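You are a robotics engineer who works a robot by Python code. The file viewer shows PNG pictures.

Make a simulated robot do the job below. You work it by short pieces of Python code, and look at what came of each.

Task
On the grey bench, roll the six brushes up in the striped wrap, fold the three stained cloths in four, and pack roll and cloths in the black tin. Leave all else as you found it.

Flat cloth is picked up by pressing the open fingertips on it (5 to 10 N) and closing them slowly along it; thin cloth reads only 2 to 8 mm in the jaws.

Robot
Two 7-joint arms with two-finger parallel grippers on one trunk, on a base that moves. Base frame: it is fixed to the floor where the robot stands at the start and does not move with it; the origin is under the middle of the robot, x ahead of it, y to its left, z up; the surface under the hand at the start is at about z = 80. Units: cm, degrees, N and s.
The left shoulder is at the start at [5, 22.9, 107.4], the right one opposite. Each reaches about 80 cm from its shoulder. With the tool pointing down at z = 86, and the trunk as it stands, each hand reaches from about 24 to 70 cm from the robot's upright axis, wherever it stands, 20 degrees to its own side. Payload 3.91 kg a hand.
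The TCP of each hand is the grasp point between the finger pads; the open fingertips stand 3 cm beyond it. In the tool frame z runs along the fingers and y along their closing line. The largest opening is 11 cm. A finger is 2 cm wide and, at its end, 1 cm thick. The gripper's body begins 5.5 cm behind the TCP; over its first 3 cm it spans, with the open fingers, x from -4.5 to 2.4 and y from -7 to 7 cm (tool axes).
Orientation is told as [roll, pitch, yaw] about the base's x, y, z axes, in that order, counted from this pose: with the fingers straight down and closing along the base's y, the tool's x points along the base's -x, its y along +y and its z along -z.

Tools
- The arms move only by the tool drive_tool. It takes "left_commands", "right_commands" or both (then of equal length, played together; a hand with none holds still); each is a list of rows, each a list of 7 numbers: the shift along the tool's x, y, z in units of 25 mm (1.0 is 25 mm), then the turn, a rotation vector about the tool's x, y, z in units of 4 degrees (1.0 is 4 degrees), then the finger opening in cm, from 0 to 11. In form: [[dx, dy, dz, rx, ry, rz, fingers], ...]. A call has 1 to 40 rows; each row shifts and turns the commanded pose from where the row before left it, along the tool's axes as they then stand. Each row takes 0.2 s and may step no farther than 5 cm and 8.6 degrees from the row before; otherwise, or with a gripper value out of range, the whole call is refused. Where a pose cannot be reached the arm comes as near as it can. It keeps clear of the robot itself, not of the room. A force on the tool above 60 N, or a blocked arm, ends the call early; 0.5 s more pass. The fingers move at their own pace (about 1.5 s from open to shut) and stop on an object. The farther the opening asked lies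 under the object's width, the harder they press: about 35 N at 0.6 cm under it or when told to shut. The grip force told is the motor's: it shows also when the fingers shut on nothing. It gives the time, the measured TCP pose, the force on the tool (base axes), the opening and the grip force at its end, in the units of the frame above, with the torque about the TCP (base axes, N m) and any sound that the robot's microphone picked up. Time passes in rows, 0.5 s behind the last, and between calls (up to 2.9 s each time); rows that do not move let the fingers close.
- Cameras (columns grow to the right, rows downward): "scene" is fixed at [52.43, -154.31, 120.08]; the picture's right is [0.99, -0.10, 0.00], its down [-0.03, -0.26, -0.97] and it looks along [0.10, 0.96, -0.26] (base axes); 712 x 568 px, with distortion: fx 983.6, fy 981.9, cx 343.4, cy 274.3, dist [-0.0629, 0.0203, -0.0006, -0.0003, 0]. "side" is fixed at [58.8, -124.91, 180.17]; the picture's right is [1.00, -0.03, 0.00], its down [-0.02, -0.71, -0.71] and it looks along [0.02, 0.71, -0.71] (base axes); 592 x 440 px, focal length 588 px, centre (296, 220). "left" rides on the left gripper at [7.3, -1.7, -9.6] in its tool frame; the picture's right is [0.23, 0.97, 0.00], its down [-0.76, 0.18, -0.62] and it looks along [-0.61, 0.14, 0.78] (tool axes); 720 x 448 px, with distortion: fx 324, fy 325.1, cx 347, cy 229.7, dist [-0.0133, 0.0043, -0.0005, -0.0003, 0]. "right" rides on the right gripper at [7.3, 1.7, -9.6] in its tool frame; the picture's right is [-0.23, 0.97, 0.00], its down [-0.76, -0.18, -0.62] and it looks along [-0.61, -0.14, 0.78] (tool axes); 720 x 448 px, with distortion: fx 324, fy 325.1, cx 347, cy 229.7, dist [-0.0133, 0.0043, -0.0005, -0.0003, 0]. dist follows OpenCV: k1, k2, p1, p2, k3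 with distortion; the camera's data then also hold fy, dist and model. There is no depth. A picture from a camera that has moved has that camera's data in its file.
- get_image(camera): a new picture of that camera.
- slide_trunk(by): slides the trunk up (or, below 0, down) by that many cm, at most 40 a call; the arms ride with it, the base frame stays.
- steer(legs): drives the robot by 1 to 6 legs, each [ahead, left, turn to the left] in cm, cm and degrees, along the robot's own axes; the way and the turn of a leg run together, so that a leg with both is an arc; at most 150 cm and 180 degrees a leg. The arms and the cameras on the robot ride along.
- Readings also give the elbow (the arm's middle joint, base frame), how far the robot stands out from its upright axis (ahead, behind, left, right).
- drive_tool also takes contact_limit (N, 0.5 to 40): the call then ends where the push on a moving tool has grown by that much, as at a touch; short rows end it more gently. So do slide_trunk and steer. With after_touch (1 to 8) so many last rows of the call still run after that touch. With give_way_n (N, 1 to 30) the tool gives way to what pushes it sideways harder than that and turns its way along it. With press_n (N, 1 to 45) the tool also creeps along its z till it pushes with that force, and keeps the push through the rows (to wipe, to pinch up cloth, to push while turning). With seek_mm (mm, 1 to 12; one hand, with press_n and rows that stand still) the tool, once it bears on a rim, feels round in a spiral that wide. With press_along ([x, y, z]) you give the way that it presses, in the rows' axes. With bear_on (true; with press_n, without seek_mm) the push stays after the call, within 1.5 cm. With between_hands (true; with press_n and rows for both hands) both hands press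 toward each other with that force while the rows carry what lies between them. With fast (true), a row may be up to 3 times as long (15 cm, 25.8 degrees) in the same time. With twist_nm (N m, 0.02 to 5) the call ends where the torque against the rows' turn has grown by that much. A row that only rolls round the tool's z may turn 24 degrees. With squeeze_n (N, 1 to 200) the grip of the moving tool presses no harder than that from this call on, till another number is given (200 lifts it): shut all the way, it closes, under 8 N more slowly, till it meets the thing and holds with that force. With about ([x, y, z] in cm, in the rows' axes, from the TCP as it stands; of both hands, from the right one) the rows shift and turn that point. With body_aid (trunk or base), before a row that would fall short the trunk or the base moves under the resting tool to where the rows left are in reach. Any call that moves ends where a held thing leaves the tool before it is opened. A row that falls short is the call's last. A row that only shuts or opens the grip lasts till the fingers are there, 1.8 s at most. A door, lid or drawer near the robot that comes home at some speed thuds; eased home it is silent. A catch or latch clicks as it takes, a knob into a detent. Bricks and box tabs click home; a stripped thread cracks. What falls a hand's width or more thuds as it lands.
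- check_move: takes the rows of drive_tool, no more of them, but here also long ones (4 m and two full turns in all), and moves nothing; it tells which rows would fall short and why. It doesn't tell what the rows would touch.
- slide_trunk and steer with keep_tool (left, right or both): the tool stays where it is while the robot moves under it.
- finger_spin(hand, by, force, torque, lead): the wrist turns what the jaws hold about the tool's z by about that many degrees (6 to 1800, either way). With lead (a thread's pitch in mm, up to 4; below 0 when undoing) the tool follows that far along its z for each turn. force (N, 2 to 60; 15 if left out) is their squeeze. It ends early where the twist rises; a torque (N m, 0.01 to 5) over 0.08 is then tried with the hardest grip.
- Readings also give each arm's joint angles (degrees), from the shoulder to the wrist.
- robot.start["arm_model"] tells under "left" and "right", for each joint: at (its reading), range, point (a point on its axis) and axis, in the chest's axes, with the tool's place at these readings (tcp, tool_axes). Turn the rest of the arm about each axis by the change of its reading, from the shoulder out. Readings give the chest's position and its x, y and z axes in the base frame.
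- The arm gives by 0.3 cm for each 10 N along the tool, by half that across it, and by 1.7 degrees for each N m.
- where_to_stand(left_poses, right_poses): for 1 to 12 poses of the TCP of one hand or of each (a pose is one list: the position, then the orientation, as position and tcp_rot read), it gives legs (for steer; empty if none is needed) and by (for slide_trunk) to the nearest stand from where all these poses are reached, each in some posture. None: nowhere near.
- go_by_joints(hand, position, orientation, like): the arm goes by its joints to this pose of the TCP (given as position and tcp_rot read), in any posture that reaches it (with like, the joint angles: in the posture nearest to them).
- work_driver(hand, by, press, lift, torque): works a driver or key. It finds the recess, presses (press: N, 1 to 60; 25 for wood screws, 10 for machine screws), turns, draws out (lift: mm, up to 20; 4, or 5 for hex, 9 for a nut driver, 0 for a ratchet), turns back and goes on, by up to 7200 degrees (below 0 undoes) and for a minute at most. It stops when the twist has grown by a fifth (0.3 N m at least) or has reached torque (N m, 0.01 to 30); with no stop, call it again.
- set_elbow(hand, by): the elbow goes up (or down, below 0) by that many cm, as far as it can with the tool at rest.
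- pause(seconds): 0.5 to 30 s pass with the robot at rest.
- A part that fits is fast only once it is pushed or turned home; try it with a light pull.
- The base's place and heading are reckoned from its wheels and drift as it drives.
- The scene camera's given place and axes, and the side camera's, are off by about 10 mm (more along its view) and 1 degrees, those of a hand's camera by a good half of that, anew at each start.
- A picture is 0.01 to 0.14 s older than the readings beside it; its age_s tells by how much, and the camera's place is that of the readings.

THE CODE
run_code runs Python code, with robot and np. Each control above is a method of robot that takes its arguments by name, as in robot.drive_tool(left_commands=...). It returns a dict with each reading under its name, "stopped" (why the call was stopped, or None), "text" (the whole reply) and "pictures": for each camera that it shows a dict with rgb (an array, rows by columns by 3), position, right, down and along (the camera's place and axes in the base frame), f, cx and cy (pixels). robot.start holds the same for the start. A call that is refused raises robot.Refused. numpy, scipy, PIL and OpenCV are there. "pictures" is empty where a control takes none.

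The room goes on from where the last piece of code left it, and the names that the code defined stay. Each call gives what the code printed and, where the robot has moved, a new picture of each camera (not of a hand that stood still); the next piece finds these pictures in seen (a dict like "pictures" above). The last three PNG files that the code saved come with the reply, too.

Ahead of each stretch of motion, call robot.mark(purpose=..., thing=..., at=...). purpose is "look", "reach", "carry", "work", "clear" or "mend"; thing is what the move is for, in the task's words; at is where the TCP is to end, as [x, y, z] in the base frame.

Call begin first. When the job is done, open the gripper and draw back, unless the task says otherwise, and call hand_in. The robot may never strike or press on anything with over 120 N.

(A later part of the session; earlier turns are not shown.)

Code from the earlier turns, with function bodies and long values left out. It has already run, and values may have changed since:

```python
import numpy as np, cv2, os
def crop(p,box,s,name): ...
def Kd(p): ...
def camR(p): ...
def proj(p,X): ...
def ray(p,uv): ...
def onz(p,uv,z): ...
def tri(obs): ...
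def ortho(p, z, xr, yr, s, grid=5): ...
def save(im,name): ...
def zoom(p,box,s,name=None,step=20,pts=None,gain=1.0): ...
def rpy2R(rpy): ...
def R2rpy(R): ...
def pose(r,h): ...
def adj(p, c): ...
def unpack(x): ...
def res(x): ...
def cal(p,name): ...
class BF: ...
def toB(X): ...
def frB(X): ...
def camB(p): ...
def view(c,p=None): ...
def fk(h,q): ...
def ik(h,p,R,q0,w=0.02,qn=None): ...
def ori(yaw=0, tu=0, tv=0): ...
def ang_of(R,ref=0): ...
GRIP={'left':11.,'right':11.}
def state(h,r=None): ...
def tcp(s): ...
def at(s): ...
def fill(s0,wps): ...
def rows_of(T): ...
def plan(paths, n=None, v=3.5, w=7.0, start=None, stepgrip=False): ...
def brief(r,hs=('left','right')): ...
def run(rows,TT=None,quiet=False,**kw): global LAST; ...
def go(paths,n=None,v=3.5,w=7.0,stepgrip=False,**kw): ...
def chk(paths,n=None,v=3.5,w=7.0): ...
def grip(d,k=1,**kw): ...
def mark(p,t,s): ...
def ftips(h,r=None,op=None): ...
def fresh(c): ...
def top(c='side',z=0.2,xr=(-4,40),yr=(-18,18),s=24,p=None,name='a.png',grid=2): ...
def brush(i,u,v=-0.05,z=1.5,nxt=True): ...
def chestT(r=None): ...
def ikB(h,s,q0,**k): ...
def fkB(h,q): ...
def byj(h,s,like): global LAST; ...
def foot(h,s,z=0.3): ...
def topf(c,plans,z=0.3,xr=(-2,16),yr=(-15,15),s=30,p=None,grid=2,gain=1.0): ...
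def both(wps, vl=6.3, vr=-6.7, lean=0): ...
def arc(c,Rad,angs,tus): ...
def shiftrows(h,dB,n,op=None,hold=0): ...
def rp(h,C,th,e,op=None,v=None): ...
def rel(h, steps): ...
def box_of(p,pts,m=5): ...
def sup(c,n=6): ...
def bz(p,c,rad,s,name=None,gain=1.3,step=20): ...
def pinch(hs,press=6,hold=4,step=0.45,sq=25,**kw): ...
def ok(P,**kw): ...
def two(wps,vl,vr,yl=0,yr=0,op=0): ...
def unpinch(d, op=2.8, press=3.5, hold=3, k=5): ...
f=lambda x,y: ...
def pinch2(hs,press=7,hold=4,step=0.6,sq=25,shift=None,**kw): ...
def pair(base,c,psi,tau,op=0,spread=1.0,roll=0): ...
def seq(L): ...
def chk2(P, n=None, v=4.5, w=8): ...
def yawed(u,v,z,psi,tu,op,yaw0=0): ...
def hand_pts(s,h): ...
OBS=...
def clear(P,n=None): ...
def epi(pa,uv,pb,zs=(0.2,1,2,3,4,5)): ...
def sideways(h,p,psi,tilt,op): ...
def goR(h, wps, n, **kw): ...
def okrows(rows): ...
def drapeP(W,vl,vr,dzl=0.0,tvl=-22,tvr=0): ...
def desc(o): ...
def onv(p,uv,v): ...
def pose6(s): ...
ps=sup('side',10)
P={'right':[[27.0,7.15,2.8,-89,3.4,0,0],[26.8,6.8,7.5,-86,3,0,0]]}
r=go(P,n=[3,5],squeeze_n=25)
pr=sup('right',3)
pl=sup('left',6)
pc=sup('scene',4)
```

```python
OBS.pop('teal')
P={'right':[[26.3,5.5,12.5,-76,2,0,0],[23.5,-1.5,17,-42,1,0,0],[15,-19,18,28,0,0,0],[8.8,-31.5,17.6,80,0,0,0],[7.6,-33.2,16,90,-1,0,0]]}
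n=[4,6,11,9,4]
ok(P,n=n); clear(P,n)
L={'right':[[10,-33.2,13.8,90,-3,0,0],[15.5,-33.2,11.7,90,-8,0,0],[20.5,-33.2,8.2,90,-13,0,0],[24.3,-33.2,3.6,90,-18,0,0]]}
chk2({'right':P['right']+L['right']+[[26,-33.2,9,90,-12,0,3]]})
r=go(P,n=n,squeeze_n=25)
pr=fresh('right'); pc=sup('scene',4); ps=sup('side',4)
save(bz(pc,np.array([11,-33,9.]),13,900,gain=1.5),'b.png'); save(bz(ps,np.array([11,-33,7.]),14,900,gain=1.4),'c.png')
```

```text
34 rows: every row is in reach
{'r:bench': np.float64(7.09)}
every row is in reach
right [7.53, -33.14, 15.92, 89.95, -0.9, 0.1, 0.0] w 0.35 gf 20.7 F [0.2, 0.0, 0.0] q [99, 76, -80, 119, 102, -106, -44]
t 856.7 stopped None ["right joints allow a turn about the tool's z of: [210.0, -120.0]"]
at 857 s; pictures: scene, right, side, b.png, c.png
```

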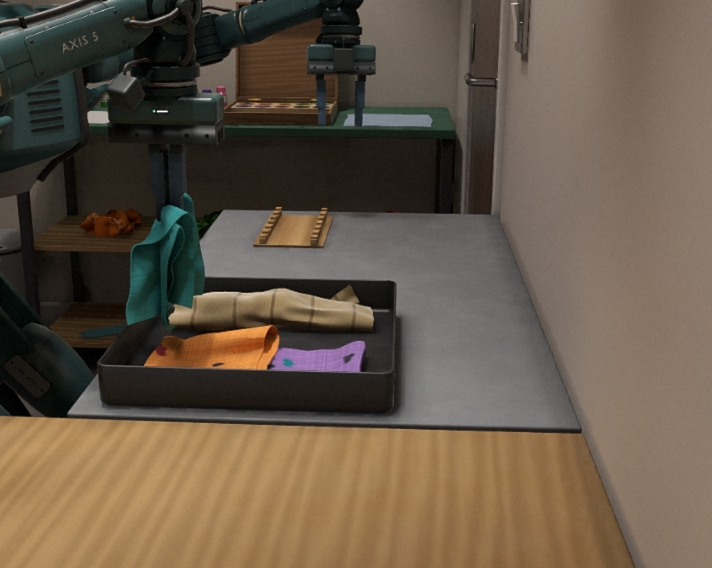

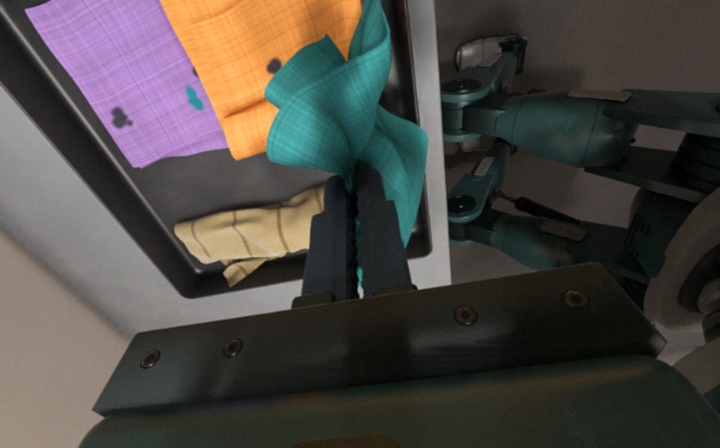

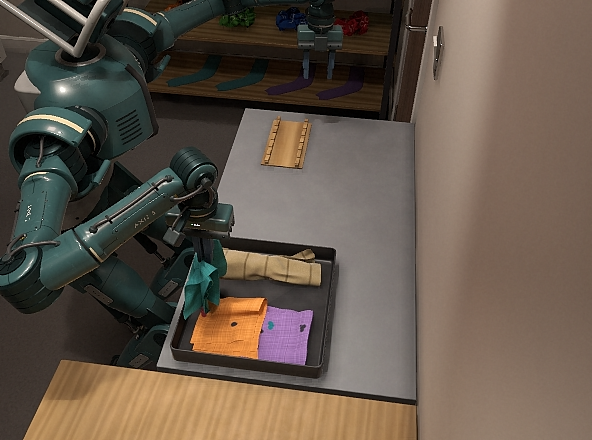

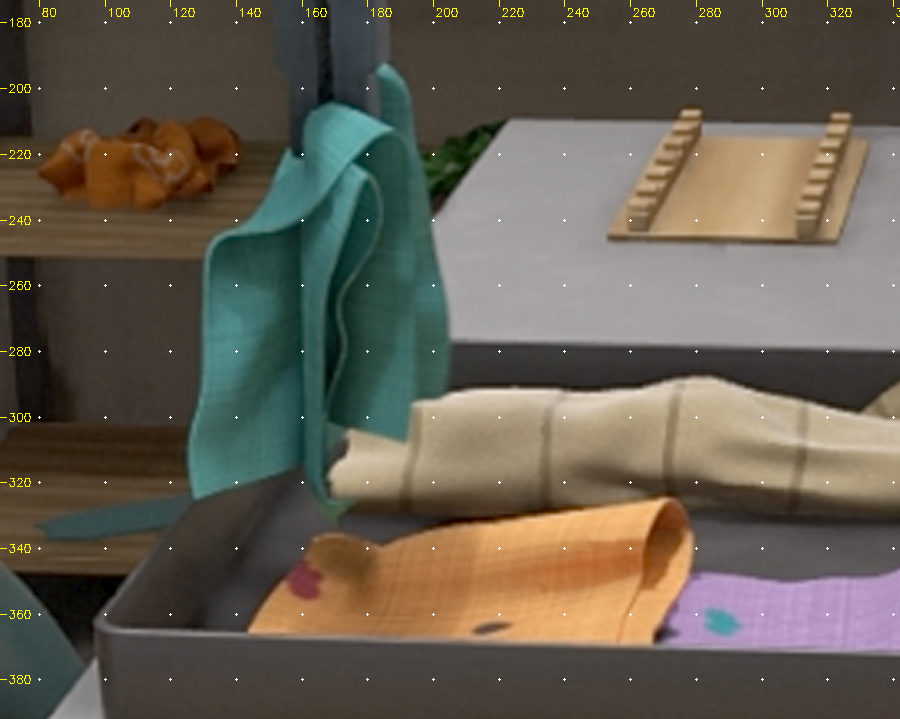

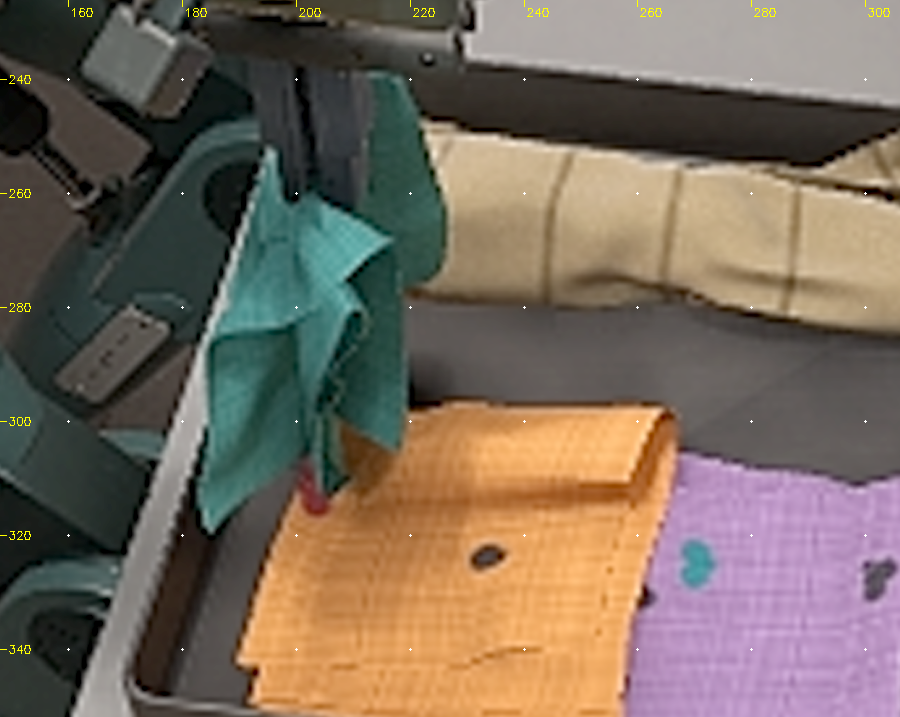

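```python
for nm,a_,b_ in (('L4',(128,324),(184,319)),('in',(171,333),(206,313)),('L1',(191,307),(218,305)),('tube',(203,294),(224,276))):
    X,e=tri([(pc,a_),(ps,b_)]); print(nm,np.round(X,1),np.round(e,1))
pr=sup('right',3); save(zoom(pr,(220,0,480,280),3.4,None,gain=1.6),'a.png')
pl=sup('left',4); save(np.clip(255*(pl['rgb']/255.)**(1/1.5),0,255).astype(np.uint8),'b.png')
```

```text
L4 [  4.5 -41.1   7. ] [[-1.4 -0.1]
 [ 0.8 -0. ]]
in [  7.8 -37.7   4.9] [[-2.7 -0.3]
 [ 1.5  0. ]]
L1 [ 10.3 -37.5   7.8] [[-0.8 -0.1]
 [ 0.4 -0. ]]
tube [  9.6 -29.3   6.5] [[-2.3 -0.2]
 [ 1.3  0. ]]
at 857 s; pictures: a.png, b.png
```

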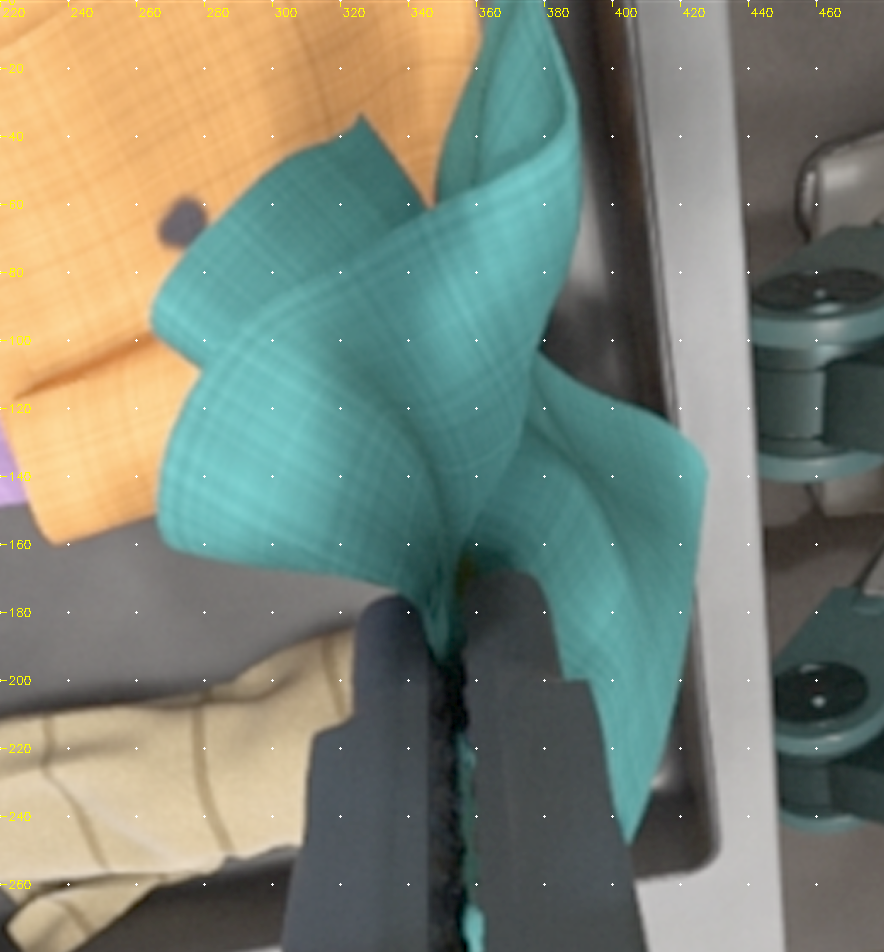

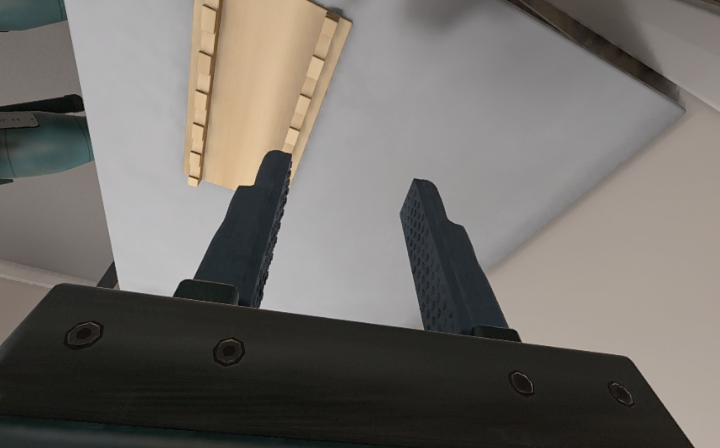

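```python
L={'right':[[6.9,-33.2,13.6,90,-2,0,0],[8.8,-33.2,11.5,90,-4,0,0],[11.8,-33.2,9.5,90,-7,0,0],[17,-33.2,8.0,90,-11,0,0],[21,-33.2,5.7,90,-15,0,0],[23.5,-33.2,3.0,90,-19,0,0]]}
n=[3,3,4,6,5,4]
ok(L,n=n); clear(L,n)
r=go(L,n=n,squeeze_n=25)
pr=fresh('right'); pc=sup('scene',4); ps=sup('side',4)
save(bz(pc,np.array([19,-34,4.]),12,1000,gain=1.5),'b.png'); save(bz(ps,np.array([19,-34,3.]),14,900,gain=1.4),'c.png')
save(topf('right',[state('right')],z=2.5,xr=(6,34),yr=(-44,-20),s=32,p=pr,gain=1.3),'a.png')
```

```text
25 rows: every row is in reach
{'r:bench': np.float64(2.67)}
right [23.52, -33.15, 3.0, 89.98, -18.9, -0.21, 0.0] w 0.35 gf 21.4 F [-0.5, 0.1, 0.3] q [86, 40, -91, 60, 96, -103, -70]
t 862.5 stopped None ["right joints allow a turn about the tool's z of: [240.0, -100.0]"]
at 862 s; pictures: scene, right, side, b.png, c.png, a.png
```

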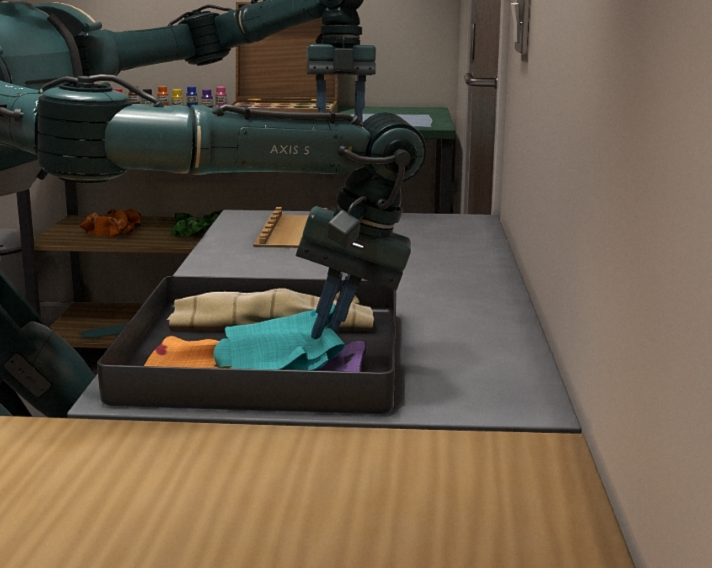

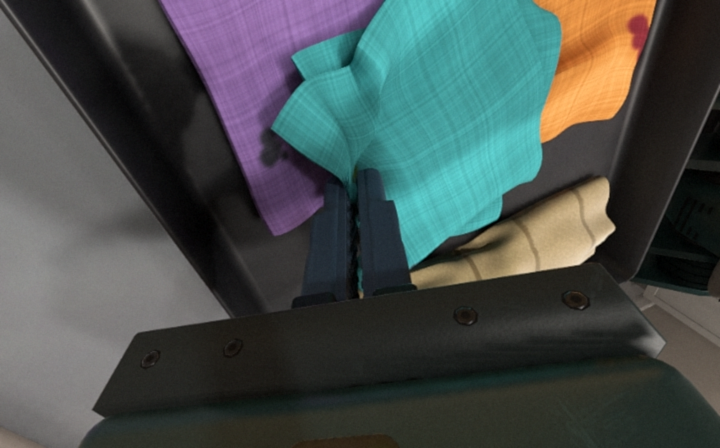

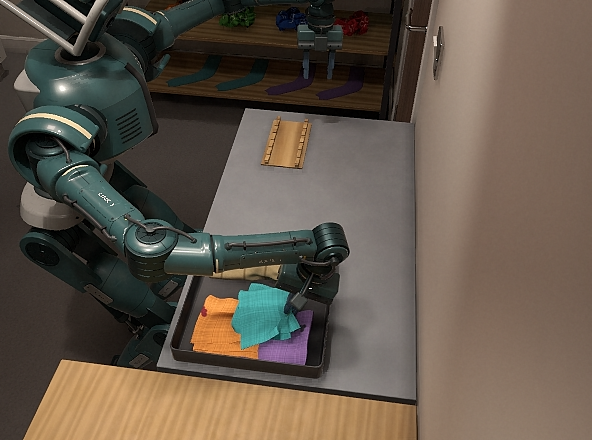

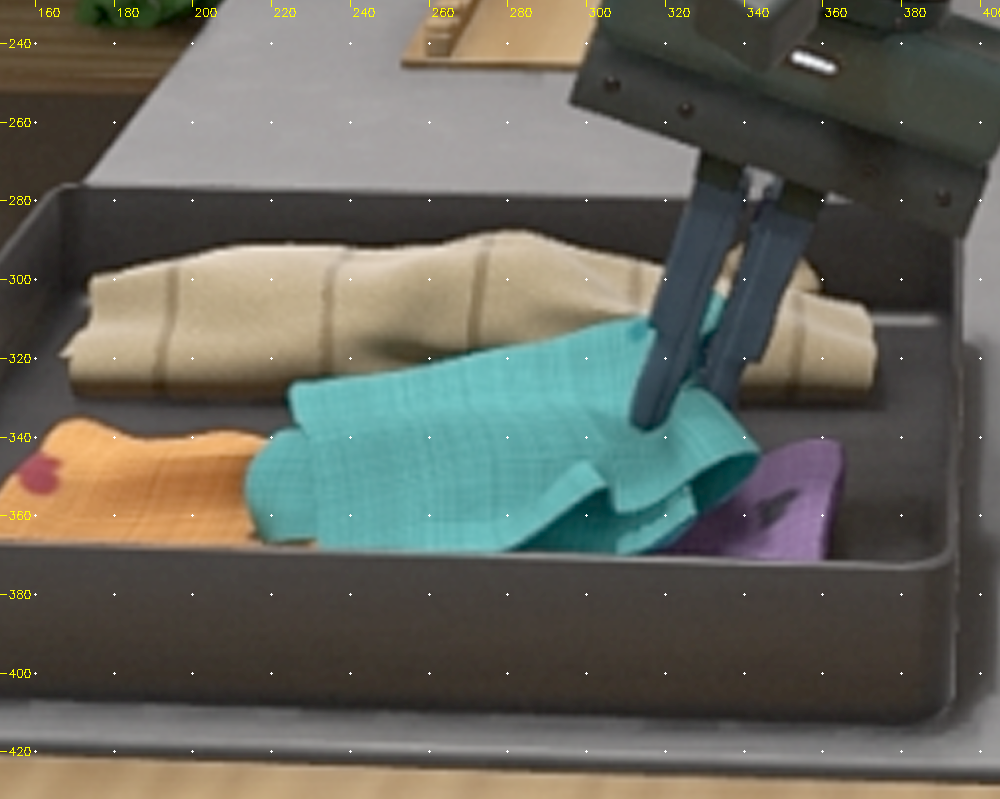

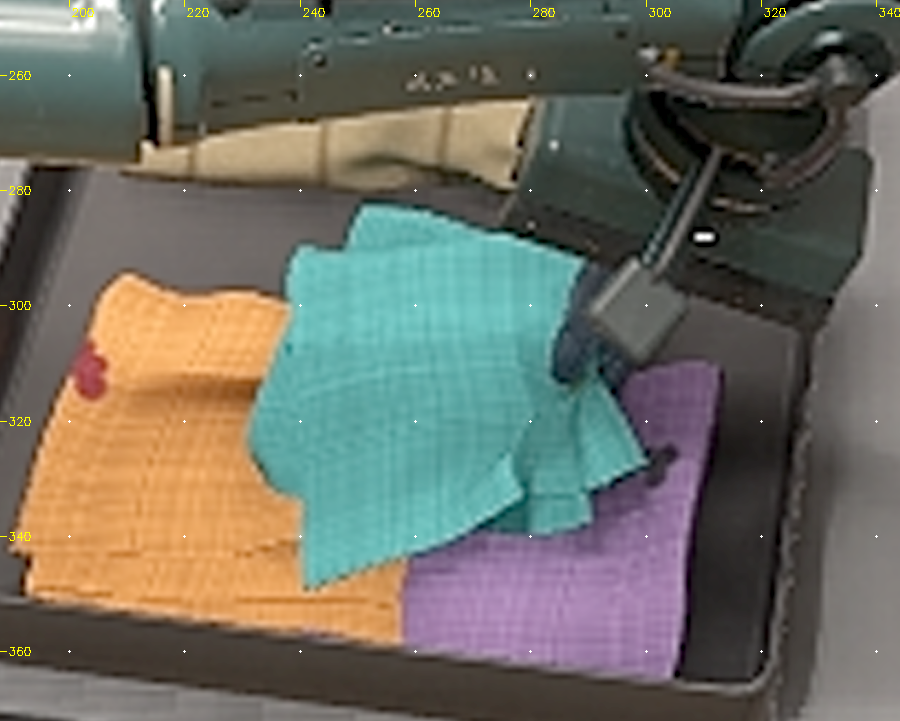

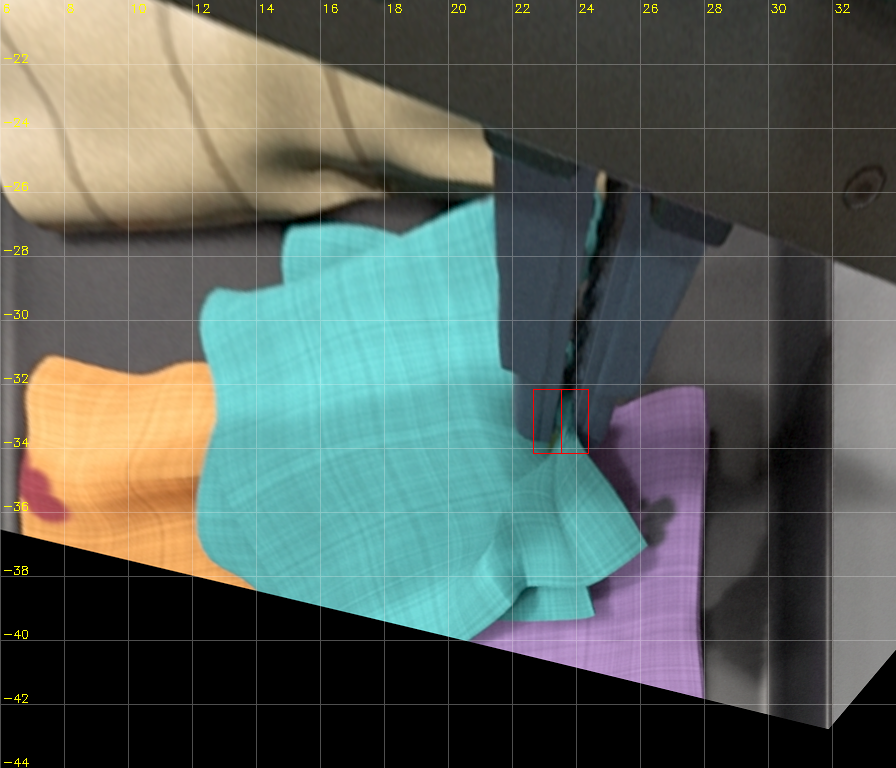

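```python
s=state('right'); ax=-tcp(s)[1][:,2]; f=np.array([1.,0,0])
A={'right':[list(s[:3]+f*0.5-np.array([0,0,.1]))+[90,-19,0,1.6],list(s[:3]+ax*0.3+f*1.3)+[90,-19,0,3.0],list(s[:3]+ax*2.8+f*1.6)+[90,-18,0,3.2],[26.6,-33.4,9,90,-11,0,3.4],[25.5,-34.5,13,90,-3,0,3.6]]}
n=[2,3,3,3,3]
ok(A,n=n); clear(A,n)
mark('clear','teal stained cloth',A['right'][-1])
GRIP['right']=0.4
r=go(A,n=n,squeeze_n=25)
pr=sup('right',3); pc=sup('scene',6); ps=sup('side',6)
save(bz(pc,np.array([19,-34,4.]),12,1000,gain=1.5),'b.png'); save(bz(ps,np.array([19,-34,3.]),14,900,gain=1.4),'c.png')
save(topf('right',[],z=2.5,xr=(2,34),yr=(-46,-16),s=30,p=pr,gain=1.3),'a.png')
```

```text
14 rows: every row is in reach
{'r:tinF': np.float64(1.8), 'r:bench': np.float64(2.29)}
right [25.47, -34.58, 13.02, 90.16, -2.9, 0.19, 3.6] w 3.62 gf 0.1 F [-0.0, 0.2, 0.2] q [98, 49, -89, 72, 94, -101, -66]
t 865.7 stopped None ["right joints allow a turn about the tool's z of: [240.0, -100.0]"]
at 866 s; pictures: scene, right, side, b.png, c.png, a.png
```

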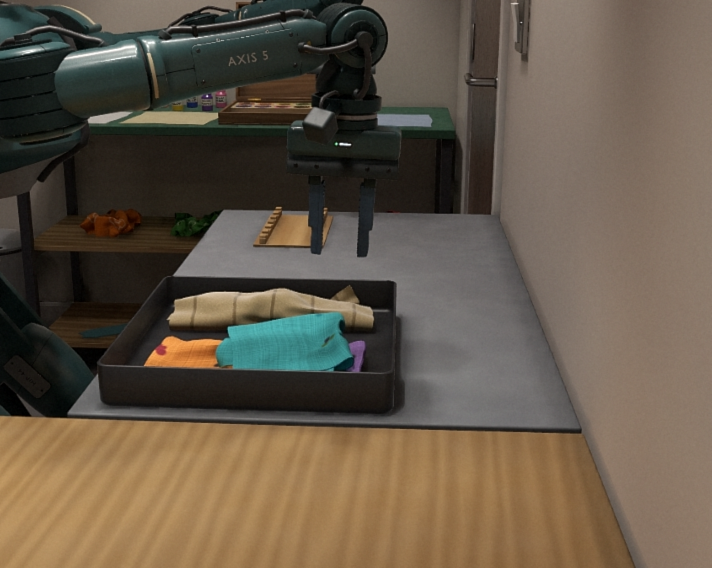

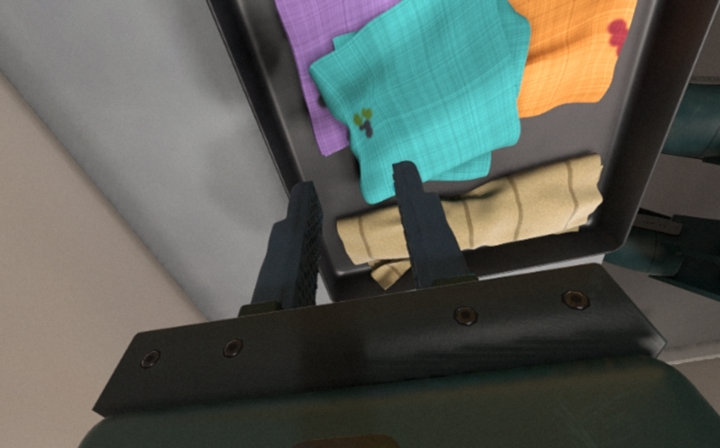

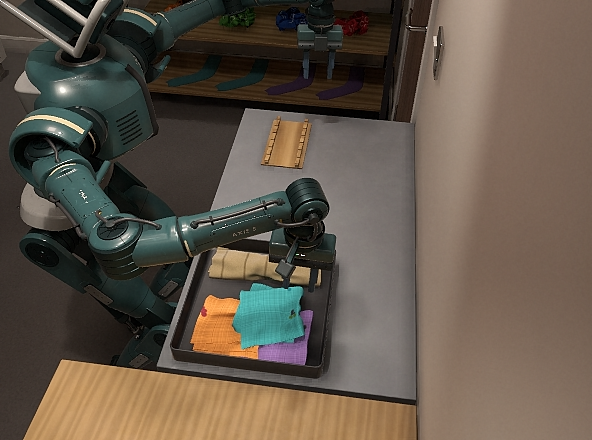

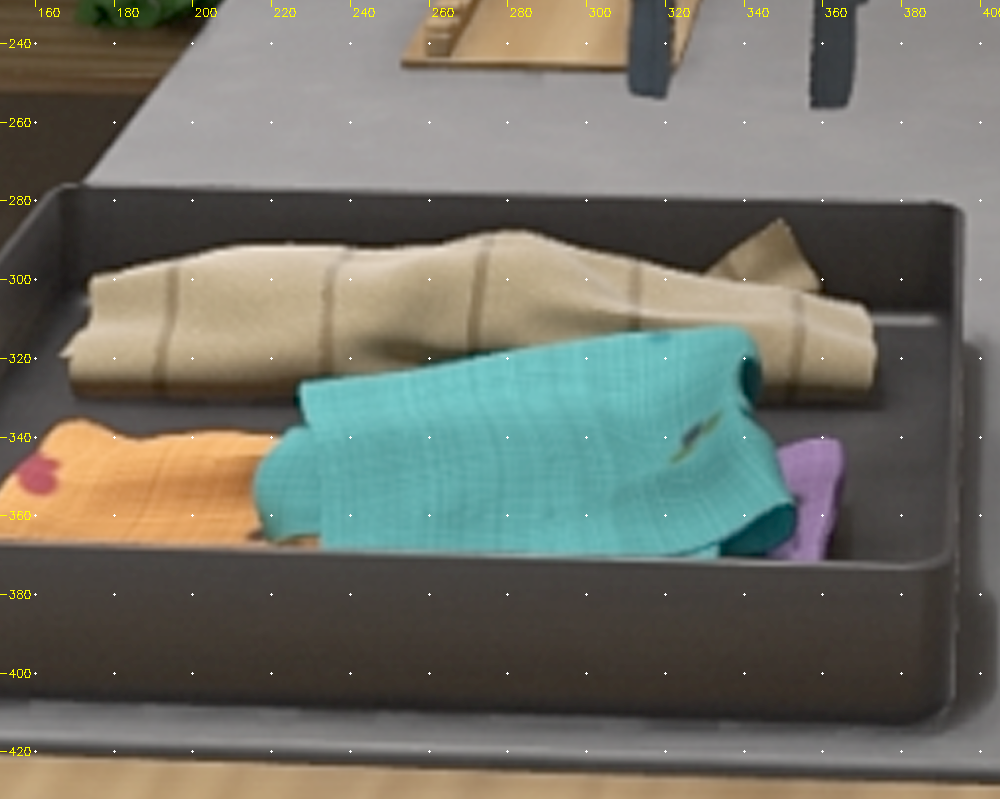

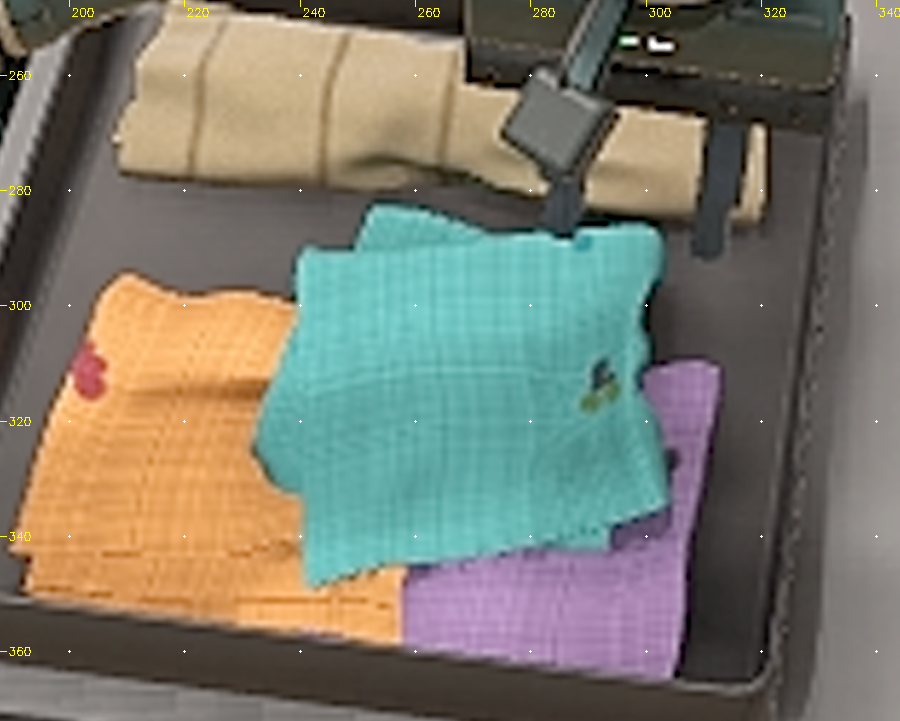

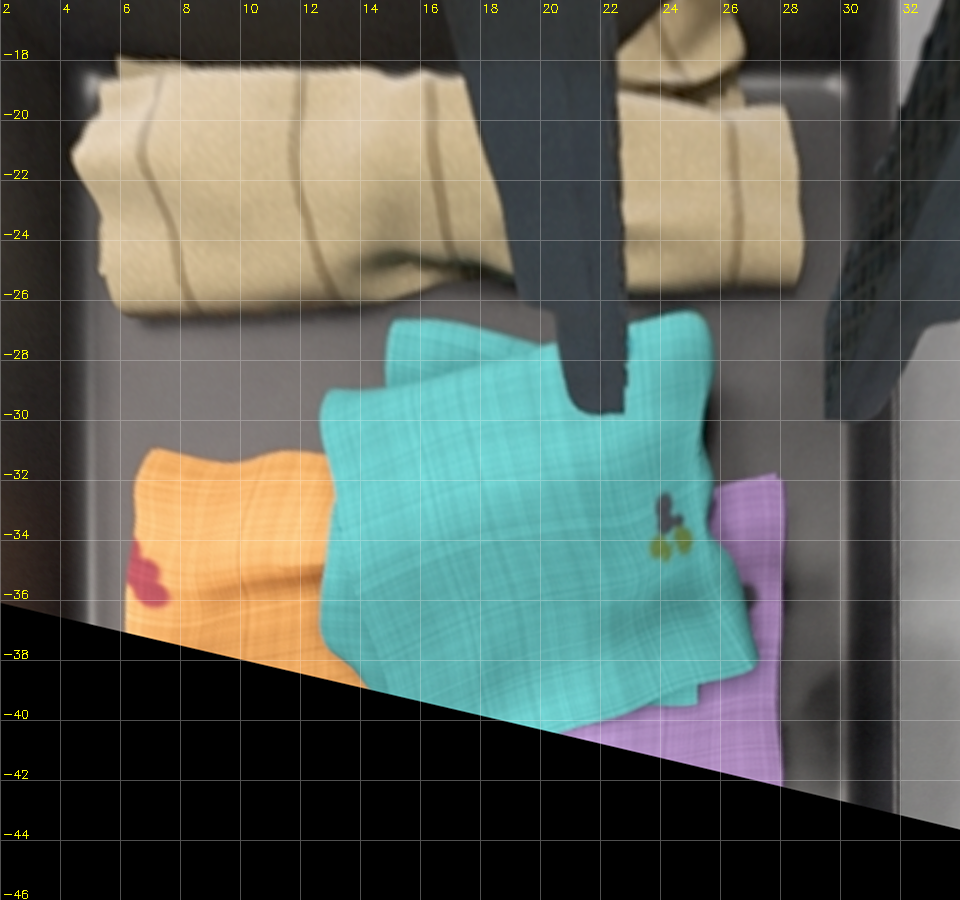

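```python
R_=[12.5,-37,11.5,20,22,0,6]
P={'right':[[21,-36,13.3,62,6,0,4.5],R_]}
n=[5,8]
ok(P,n=n); clear(P,n)
mark('clear','teal stained cloth',R_)
r=go(P,n=n,squeeze_n=25)
pr=sup('right',6); pc=sup('scene',6); ps=sup('side',6)
save(zoom(pr,(150,0,620,300),2.4,None,gain=1.4),'a.png')
for nm,a_,b_ in (('nose+v',(338,313),(300,286)),('tube top',(228,327),(240,290)),('nose-v',(351,357),(303,333))):
    X,e=tri([(pc,a_),(ps,b_)]); print(nm,np.round(X,1),np.round(e,1).ravel())
```

```text
13 rows: every row is in reach
{'r:bench': np.float64(10.64)}
right [12.55, -36.97, 11.46, 19.75, 21.94, -0.27, 6.0] w 5.97 gf 0.0 F [0.4, -0.0, -0.1] q [94, 88, -86, 126, 81, -80, 19]
t 868.8 stopped None ["right joints allow a turn about the tool's z of: [150.0, -190.0]"]
nose+v [ 24.9 -27.7   4. ] [-0.2 -0.   0.1 -0. ]
tube top [ 12.6 -29.5   2.7] [-0.5 -0.1  0.3 -0. ]
nose-v [ 27.  -38.3   3. ] [-0.4 -0.   0.2 -0. ]
at 869 s; pictures: scene, right, side, a.png
```

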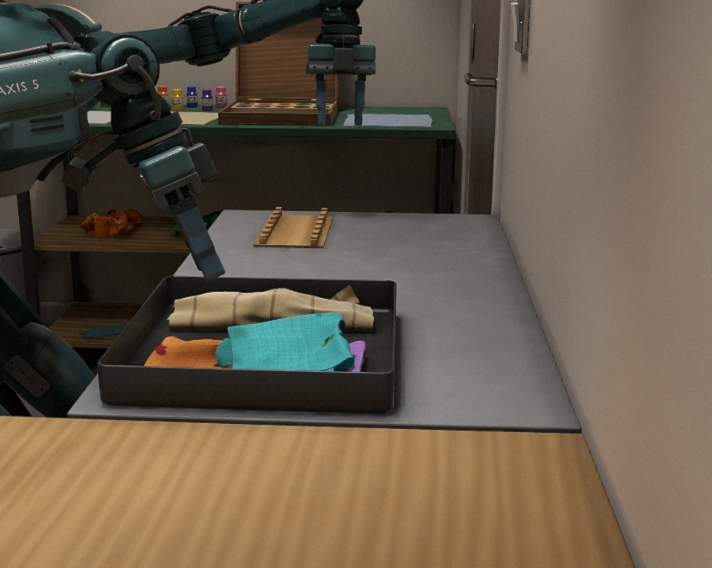

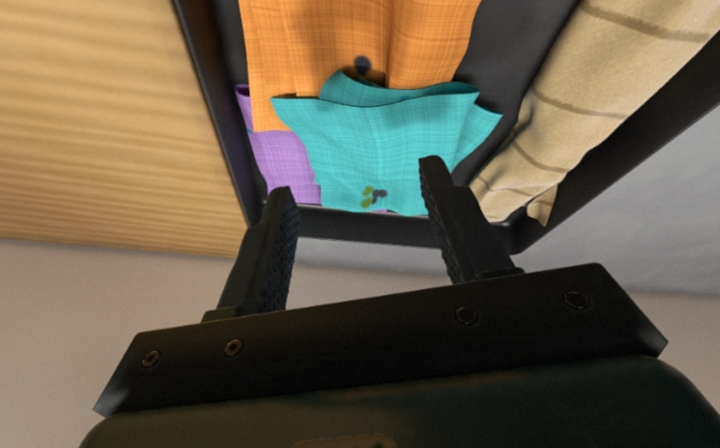

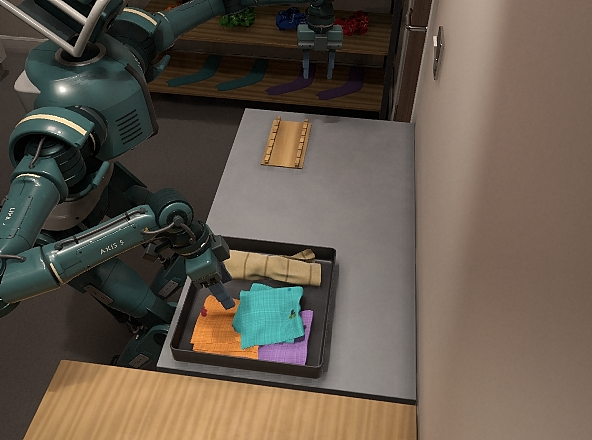

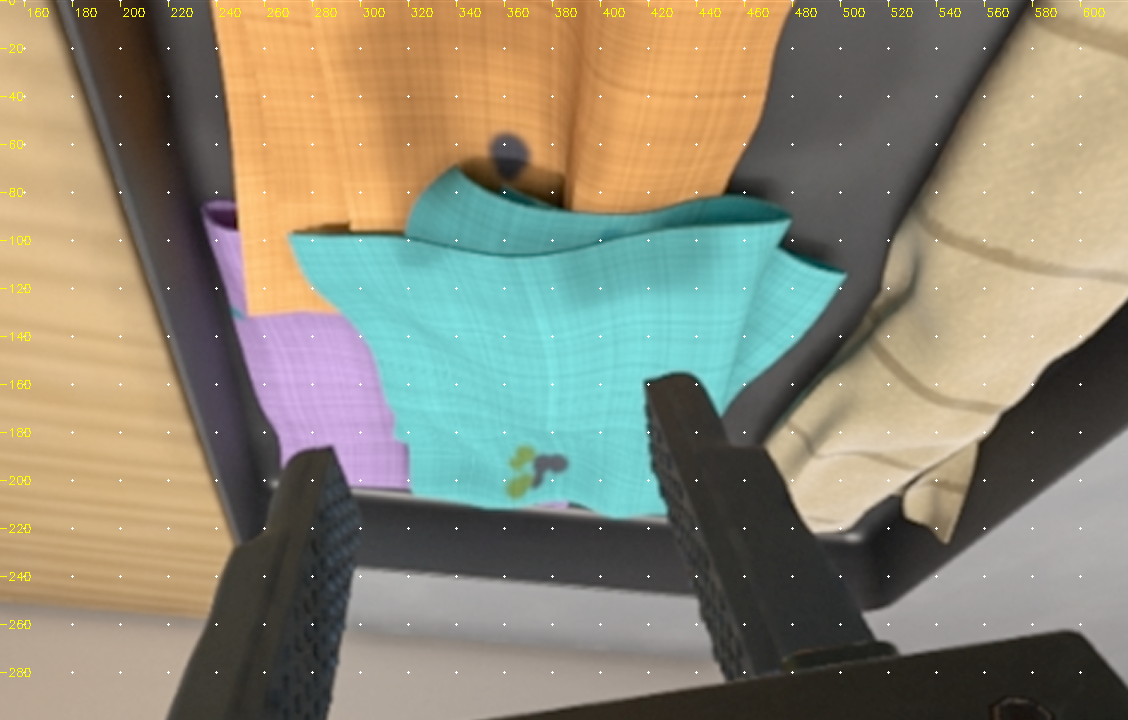

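```python
pts=dict(L4=((270,97),(241.5,348.5)),L3=((340,70),(232.5,324)),top=((479,91),(240,290.5)),bot=((502,114),(251.5,282.5)))
for k,(a_,b_) in pts.items():
    X,e=tri([(pr,a_),(ps,b_)]); print(k,np.round(X,1),np.round(e,1).ravel())
save(zoom(pr,(255,50,515,160),4.5,None,gain=1.6),'a.png')
ps=sup('side',12); save(zoom(ps,(222,272,312,362),11,None,gain=1.0,step=10),'b.png')
pc=sup('scene',12); save(zoom(pc,(205,300,370,380),7,None,gain=1.2,step=10),'c.png')
```

```text
L4 [ 15.6 -42.8   2.1] [-0.5 -0.5  0.2 -0.2]
L3 [ 12.7 -38.1   2.6] [ 1.4  1.8 -0.4  0.5]
top [ 12.6 -29.6   2.9] [-1.6 -1.4  0.2 -0.6]
bot [ 14.5 -27.    2.5] [-0.5 -0.4  0.1 -0.2]
at 869 s; pictures: a.png, b.png, c.png
```

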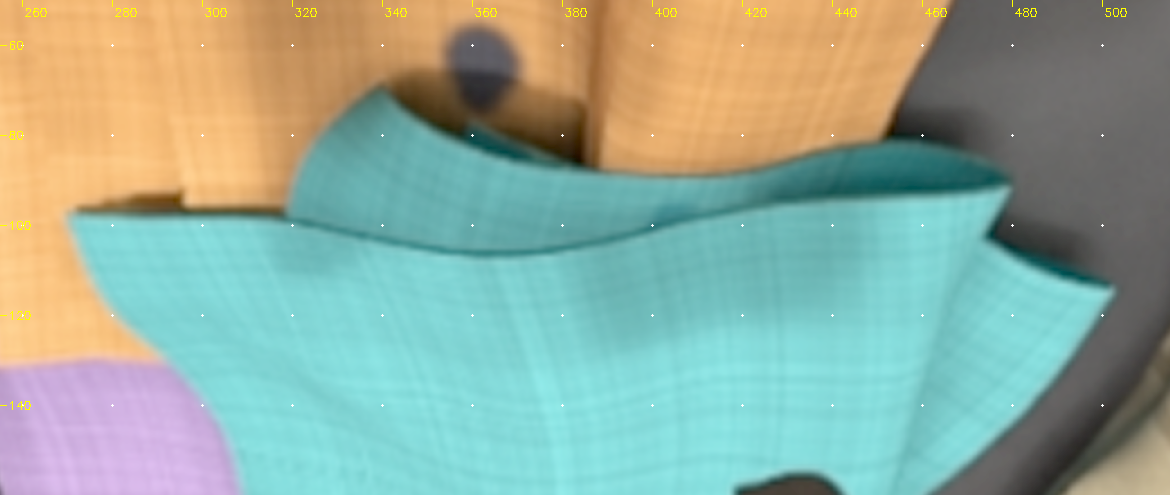

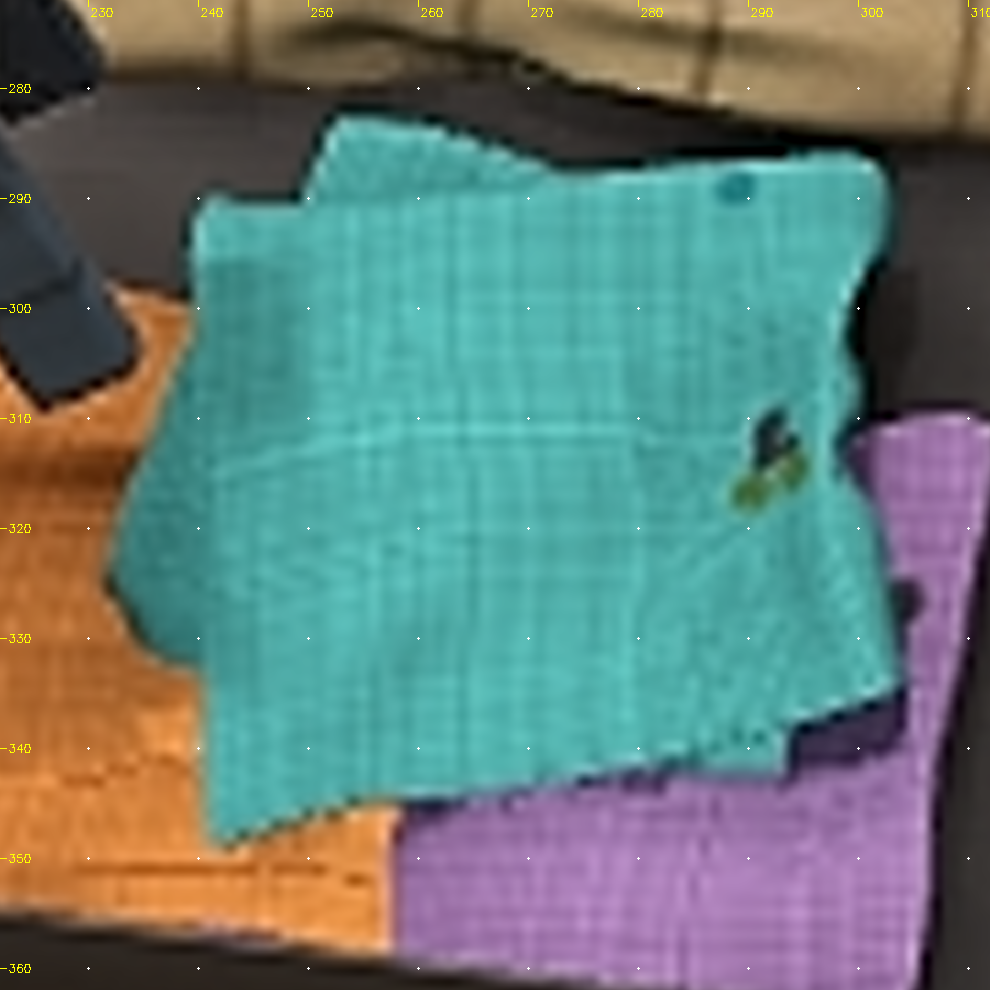

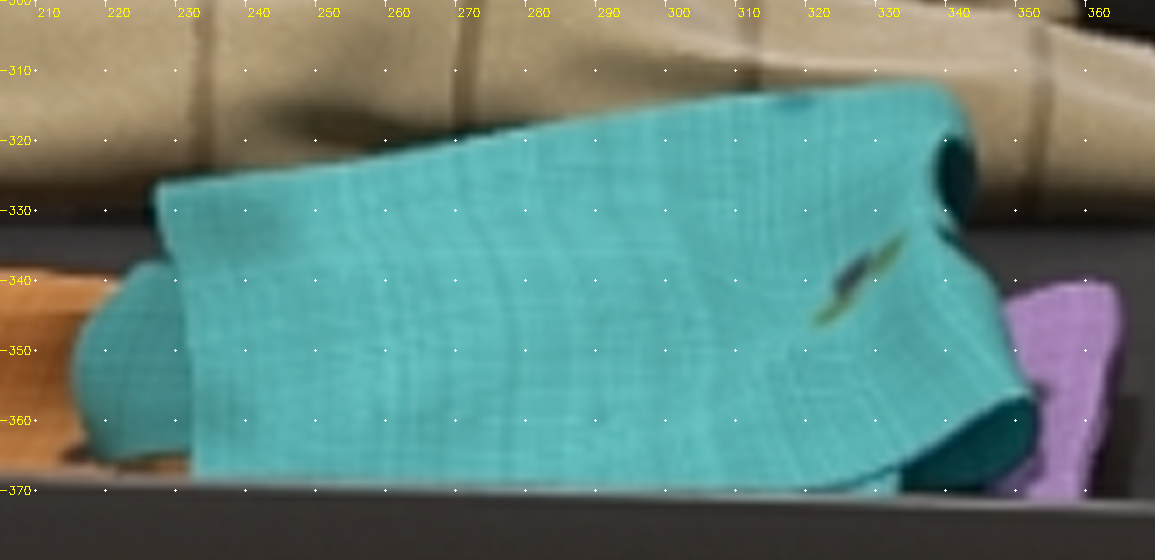

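```python
mark('mend','teal stained cloth',[14.2,-29,1.9,10,5,0,0])
P={'right':[[13.9,-35,6.3,12,9,0,0.8],[14.4,-33.9,3.6,10,5,0,0],[14.4,-33.2,2.55,10,5,0,0],[14.3,-31.6,2.4,10,5,0,0]]}
n=[6,3,3,5]
ok(P,n=n); clear(P,n)
r=go(P,n=n,squeeze_n=25)
pr=sup('right',3); pc=sup('scene',6); ps=sup('side',8)
save(zoom(pr,(150,0,620,300),2.4,None,gain=1.4),'a.png')
save(zoom(ps,(190,262,312,372),8,None,gain=1.1,step=10),'b.png')
save(zoom(pc,(180,290,370,380),6,None,gain=1.2,step=10),'c.png')
```

```text
17 rows: every row is in reach
{'r:bench': np.float64(2.3)}
right [14.29, -31.6, 2.47, 10.01, 4.81, 0.34, 0.0] w 0.0 gf 0.0 F [0.2, -0.1, 0.1] q [88, 69, -94, 113, 84, -81, 35]
t 872.5 stopped None ["right joints allow a turn about the tool's z of: [130.0, -200.0]"]
at 873 s; pictures: scene, right, side, a.png, b.png, c.png
```

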